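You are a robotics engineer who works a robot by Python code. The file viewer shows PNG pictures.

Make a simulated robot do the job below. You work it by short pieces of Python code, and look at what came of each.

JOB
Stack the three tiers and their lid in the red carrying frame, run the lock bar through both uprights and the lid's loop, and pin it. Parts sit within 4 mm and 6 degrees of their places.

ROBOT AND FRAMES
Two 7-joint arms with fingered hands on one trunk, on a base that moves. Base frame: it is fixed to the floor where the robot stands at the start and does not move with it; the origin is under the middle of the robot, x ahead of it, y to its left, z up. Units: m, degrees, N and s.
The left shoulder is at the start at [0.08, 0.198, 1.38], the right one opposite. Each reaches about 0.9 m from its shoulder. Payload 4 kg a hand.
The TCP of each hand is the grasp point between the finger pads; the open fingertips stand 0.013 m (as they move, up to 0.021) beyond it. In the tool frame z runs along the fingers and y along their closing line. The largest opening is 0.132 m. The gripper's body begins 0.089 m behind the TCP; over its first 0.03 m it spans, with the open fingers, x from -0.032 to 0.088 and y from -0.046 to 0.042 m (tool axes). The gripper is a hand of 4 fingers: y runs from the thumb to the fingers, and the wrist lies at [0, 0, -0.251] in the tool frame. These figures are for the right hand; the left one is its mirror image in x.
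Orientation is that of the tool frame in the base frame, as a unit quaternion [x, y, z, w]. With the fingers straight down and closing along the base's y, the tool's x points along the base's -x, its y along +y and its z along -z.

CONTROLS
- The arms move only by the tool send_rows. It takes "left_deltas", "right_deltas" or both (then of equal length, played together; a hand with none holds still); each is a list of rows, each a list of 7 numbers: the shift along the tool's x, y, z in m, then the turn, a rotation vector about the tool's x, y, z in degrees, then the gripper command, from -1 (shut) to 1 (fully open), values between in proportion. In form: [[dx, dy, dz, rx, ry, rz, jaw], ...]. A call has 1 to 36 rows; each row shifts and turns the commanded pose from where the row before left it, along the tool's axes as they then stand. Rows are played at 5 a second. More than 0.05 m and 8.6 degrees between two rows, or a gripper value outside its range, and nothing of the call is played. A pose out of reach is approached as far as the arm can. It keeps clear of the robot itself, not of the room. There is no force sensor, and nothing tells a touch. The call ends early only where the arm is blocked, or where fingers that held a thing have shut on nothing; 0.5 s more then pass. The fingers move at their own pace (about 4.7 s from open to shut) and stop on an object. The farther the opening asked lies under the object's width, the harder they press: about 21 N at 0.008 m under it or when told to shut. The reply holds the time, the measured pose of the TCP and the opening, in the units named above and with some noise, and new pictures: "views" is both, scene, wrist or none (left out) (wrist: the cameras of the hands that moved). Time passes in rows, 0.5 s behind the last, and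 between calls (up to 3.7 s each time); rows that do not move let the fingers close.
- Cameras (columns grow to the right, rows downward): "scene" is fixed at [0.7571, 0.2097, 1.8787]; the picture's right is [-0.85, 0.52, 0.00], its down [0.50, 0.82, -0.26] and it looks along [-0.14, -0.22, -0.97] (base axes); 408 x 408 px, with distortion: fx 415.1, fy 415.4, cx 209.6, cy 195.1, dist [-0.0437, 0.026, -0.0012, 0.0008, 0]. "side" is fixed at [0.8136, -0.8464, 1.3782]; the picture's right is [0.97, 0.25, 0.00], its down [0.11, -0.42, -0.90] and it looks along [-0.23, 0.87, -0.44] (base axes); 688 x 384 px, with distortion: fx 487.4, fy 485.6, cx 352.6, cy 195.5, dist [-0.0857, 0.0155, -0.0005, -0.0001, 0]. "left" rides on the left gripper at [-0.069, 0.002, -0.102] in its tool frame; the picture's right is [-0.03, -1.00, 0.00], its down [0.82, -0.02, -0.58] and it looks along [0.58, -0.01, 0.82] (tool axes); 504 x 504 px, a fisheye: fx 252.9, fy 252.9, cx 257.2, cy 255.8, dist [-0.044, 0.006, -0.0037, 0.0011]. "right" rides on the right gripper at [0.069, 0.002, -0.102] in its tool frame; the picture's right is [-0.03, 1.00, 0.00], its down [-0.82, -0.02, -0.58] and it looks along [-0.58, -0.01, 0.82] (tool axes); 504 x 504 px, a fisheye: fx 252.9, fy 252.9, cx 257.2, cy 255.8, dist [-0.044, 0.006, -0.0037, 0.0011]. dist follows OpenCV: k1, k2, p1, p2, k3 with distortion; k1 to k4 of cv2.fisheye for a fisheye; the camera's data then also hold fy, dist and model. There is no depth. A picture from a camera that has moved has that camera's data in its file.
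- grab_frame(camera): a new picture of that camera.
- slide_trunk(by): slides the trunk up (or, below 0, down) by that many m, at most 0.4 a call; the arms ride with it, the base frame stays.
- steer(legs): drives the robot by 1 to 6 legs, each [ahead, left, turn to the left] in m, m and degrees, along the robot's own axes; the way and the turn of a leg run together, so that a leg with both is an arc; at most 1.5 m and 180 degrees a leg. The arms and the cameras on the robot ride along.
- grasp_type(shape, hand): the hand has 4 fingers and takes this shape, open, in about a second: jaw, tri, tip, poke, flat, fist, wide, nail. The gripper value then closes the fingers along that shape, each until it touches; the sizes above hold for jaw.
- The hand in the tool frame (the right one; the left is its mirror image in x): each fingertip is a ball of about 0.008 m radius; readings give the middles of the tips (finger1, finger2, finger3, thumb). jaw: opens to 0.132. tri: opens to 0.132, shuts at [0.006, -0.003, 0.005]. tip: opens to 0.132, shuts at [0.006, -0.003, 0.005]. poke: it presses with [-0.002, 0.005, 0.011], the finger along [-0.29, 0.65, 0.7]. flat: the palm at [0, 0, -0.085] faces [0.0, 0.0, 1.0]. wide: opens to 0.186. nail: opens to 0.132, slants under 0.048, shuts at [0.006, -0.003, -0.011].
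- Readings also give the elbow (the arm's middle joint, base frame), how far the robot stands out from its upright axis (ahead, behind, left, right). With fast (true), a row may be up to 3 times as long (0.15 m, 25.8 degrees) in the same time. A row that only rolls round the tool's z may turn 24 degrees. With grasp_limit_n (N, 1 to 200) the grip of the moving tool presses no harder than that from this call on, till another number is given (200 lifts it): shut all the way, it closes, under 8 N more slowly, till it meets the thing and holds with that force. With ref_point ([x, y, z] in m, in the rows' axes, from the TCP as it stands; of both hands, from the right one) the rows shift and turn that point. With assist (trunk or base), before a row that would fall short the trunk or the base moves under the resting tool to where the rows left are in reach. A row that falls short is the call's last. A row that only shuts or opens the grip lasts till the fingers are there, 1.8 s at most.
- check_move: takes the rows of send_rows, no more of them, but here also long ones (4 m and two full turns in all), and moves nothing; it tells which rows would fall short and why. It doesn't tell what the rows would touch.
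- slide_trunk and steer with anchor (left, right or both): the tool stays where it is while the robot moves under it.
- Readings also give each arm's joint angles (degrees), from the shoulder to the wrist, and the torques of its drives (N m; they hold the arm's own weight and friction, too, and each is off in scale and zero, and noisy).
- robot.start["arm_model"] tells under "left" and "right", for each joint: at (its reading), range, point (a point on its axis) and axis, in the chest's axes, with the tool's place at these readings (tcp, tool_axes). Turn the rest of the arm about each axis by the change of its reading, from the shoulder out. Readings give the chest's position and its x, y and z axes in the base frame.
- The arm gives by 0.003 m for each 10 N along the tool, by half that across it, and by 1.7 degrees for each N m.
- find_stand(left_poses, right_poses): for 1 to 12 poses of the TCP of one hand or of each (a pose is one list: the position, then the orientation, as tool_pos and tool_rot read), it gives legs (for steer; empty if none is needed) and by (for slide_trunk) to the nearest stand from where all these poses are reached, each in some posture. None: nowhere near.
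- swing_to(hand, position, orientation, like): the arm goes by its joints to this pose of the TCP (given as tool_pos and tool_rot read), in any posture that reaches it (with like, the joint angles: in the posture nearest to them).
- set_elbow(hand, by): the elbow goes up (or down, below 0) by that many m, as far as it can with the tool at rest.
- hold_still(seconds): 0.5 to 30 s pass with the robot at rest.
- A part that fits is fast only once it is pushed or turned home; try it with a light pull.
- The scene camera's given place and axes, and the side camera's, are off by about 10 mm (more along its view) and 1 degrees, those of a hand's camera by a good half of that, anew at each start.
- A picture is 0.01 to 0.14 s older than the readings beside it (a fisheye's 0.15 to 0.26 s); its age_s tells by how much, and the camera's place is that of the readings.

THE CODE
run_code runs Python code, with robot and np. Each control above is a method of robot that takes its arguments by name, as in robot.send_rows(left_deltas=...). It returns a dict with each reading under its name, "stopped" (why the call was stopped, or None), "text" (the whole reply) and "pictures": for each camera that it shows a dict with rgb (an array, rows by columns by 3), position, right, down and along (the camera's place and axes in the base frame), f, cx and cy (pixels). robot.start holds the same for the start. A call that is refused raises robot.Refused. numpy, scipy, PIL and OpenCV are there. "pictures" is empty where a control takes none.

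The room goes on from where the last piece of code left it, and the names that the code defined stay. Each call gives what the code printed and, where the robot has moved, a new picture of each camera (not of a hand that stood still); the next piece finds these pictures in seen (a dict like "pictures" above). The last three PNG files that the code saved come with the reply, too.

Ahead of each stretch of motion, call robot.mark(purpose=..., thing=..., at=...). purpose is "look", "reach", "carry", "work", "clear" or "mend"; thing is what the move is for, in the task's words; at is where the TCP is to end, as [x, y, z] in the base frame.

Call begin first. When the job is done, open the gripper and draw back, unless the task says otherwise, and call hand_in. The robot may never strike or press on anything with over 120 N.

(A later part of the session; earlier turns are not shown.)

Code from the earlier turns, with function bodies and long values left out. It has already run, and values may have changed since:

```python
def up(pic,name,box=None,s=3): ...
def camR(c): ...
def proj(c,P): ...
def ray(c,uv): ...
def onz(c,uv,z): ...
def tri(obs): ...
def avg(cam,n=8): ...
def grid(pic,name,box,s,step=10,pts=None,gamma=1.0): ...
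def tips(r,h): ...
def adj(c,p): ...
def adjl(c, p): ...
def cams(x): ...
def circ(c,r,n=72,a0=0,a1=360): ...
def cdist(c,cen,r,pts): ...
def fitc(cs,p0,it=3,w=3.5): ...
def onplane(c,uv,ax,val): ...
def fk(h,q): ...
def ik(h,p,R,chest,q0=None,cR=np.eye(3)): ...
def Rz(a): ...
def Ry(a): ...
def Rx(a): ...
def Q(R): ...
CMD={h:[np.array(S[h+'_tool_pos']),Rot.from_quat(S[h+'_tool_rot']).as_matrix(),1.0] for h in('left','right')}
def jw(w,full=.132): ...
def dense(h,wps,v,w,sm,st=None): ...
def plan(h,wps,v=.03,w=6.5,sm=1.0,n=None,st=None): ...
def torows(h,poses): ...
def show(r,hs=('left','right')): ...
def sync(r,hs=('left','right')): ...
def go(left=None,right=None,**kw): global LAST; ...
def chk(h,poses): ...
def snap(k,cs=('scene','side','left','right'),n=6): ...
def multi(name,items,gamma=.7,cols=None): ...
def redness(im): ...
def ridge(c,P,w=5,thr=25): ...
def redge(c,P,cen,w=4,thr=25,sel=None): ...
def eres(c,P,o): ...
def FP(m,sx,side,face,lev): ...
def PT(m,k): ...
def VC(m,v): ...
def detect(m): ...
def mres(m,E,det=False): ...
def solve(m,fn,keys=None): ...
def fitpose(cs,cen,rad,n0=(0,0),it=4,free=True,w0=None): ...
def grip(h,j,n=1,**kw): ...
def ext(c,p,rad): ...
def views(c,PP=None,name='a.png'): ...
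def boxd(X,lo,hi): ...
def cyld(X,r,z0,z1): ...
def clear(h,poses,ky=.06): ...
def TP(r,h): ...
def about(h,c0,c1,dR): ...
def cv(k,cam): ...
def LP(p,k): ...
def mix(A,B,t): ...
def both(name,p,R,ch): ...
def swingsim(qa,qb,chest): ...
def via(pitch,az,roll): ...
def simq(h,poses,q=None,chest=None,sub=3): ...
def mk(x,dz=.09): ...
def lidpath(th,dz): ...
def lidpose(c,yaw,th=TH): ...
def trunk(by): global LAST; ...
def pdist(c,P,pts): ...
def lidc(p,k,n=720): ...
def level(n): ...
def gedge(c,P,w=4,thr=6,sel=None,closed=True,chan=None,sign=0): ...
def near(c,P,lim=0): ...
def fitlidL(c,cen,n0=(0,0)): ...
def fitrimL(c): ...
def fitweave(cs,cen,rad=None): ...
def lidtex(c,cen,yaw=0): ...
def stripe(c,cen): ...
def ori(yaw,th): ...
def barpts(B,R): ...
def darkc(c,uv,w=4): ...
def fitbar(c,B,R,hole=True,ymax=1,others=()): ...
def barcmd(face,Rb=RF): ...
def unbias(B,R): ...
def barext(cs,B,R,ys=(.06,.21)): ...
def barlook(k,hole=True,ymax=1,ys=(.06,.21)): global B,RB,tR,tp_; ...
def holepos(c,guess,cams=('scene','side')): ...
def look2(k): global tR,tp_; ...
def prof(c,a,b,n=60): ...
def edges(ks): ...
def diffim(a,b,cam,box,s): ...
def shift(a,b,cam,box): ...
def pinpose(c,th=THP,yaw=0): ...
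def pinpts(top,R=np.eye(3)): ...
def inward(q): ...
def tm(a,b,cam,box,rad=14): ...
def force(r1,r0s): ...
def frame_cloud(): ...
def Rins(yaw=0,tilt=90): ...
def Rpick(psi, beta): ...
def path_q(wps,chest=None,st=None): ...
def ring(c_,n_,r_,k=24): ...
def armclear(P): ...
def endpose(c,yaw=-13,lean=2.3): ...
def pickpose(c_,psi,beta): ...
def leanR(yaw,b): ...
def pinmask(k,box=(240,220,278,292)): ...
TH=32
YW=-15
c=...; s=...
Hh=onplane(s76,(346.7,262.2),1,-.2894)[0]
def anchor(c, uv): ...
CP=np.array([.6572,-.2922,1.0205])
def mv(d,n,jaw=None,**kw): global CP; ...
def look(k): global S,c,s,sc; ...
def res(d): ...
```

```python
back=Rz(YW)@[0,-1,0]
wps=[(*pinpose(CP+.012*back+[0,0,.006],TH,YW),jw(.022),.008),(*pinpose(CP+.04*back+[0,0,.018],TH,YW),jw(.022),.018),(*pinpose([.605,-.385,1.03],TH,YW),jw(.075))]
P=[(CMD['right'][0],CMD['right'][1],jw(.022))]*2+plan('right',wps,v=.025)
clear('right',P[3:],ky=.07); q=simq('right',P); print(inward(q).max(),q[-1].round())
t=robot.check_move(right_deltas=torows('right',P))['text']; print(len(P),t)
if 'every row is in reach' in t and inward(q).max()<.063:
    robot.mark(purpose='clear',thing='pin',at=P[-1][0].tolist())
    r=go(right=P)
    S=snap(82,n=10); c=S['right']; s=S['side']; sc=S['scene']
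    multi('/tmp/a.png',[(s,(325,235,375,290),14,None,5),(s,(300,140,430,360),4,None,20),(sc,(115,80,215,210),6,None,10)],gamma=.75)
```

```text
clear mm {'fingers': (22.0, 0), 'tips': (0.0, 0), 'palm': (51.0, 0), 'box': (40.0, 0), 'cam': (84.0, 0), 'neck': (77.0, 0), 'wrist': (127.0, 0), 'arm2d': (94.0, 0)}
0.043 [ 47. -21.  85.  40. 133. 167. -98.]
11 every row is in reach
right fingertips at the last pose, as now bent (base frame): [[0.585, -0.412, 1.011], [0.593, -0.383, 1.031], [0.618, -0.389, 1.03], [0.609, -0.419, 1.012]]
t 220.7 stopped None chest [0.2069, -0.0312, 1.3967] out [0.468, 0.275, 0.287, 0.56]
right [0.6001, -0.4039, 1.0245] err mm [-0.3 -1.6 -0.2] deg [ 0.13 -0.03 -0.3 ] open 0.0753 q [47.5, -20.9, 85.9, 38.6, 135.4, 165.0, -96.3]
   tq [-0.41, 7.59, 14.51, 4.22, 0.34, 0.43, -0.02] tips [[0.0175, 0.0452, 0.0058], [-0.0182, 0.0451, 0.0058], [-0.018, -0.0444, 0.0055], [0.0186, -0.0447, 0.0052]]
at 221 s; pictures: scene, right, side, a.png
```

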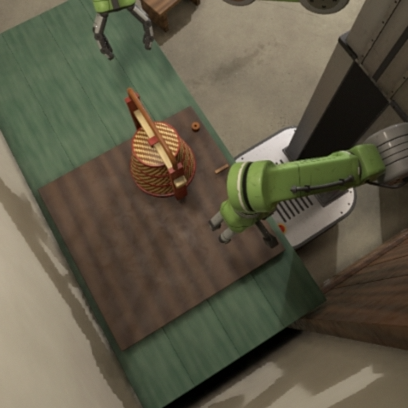

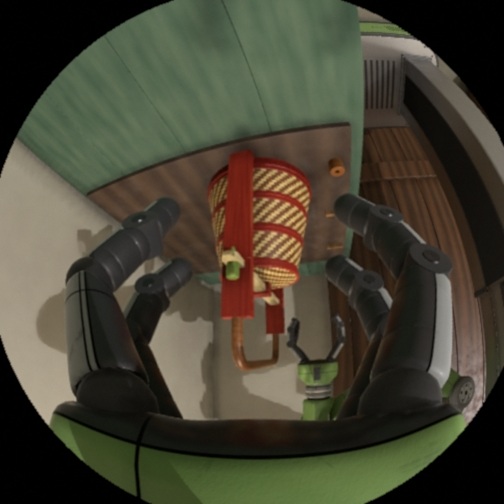

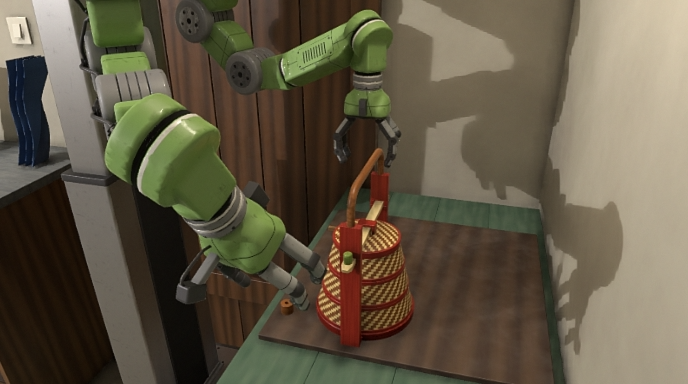

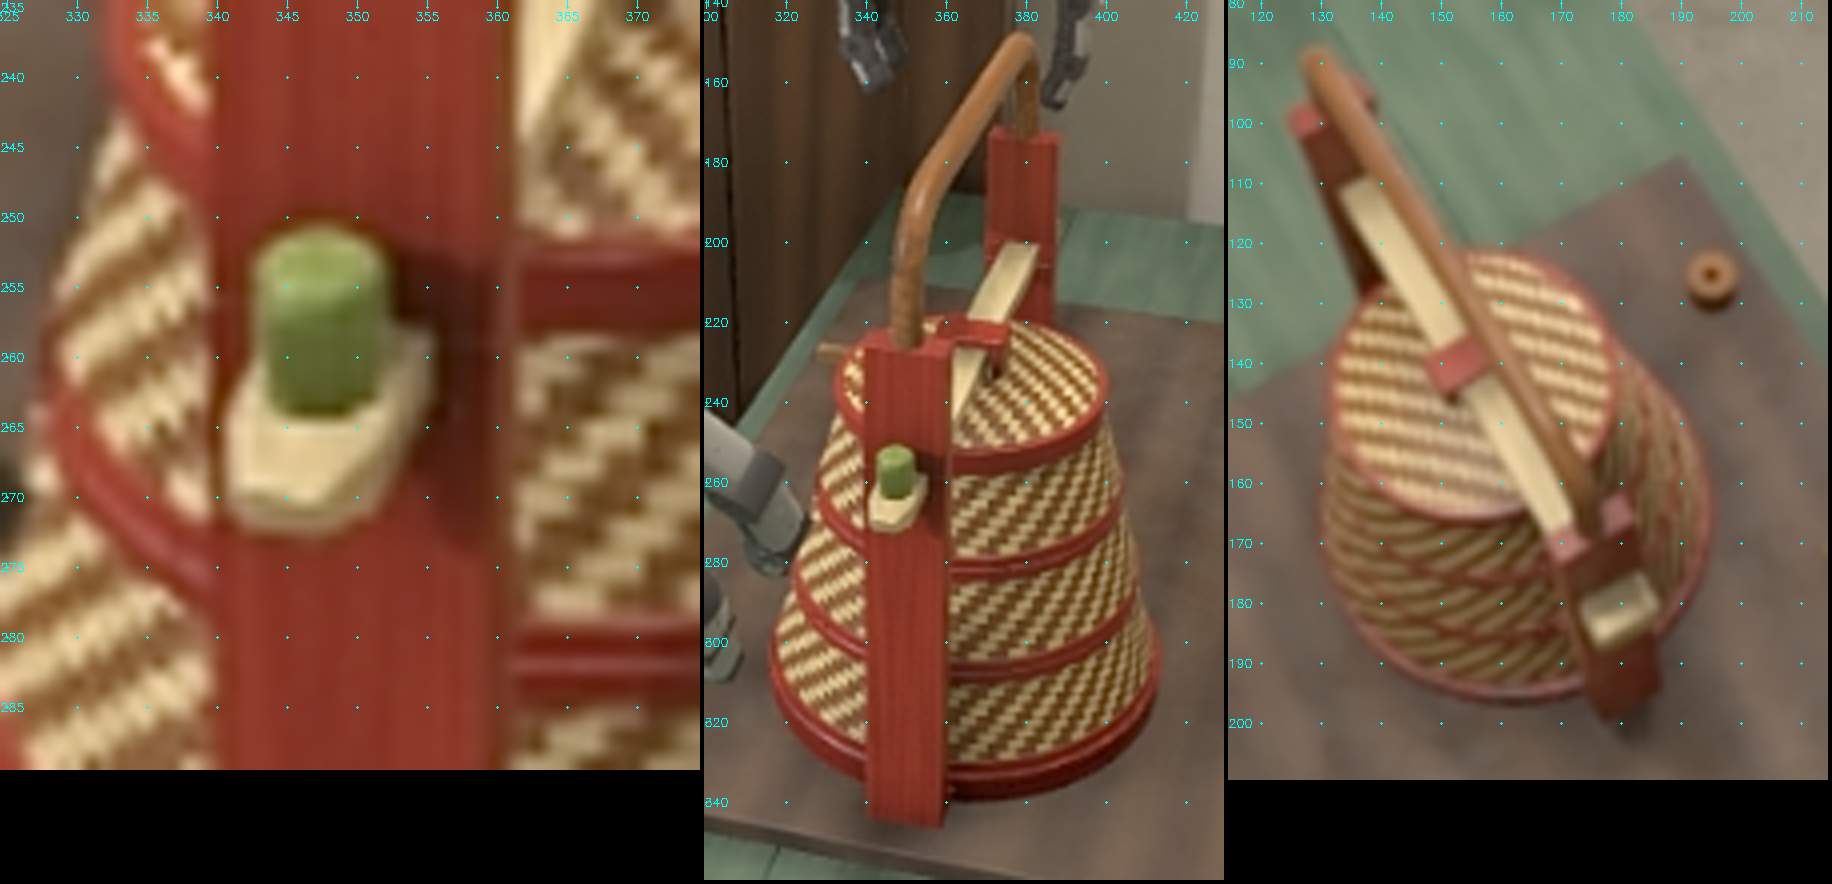

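```python
for nm,cam,box in [('lid','scene',(134,142,160,164)),('tiers','scene',(135,168,168,195)),('frame top R','scene',(122,84,142,106)),('lid','side',(376,222,402,256)),('tier3','side',(364,256,406,282)),('tier2','side',(364,284,410,306)),('tier1','side',(364,308,414,336)),('upright','side',(336,212,364,240))]:
    print(nm,cam,shift(47,82,cam,box))
print('bar head',shift(58,82,'scene',(170,172,190,190)),shift(58,82,'left',(296,352,336,380)))
print('pin top rel hole',((onplane(s,(347.4,253.3),1,-.2892)[0]-Hh)*1000).round(1))
multi('/tmp/a.png',[(c,(200,140,320,330),5,None,20),(S['left'],(226,270,346,460),5,None,20)],gamma=.7)
```

```text
lid scene [-0.23 -0.07]
tiers scene [-0.02 -0.  ]
frame top R scene [0.21 0.55]
lid side [ 0. -0.]
tier3 side [ 0.05 -0.05]
tier2 side [ 0.05 -0.06]
tier1 side [0.01 0.  ]
upright side [0.16 0.25]
bar head [ 0.06 -0.09] [-0.46 -0.58]
pin top rel hole [ 1.   0.2 15.5]
at 221 s; pictures: a.png
```

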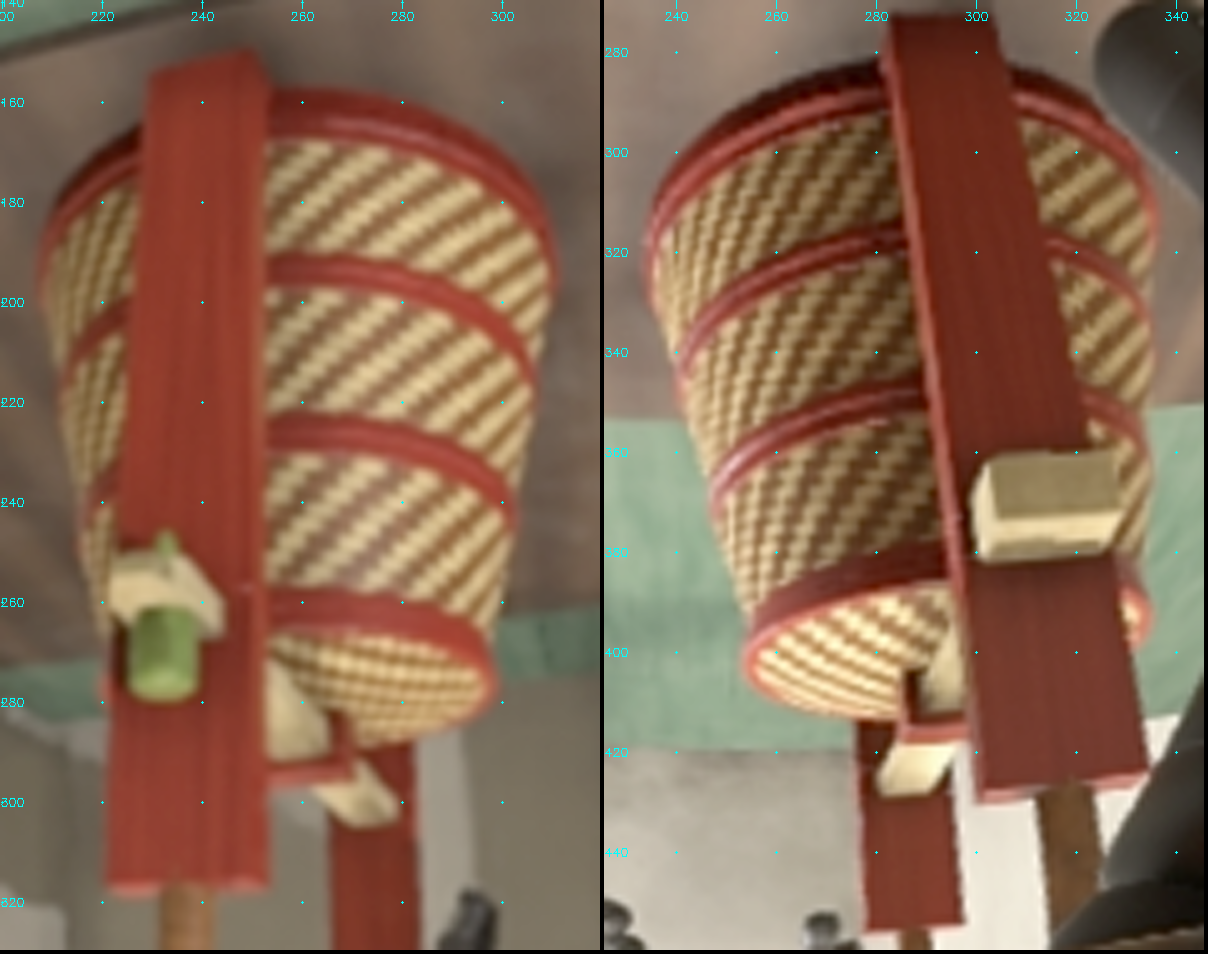

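Request:
hand_in()

```text
Handed in.
```

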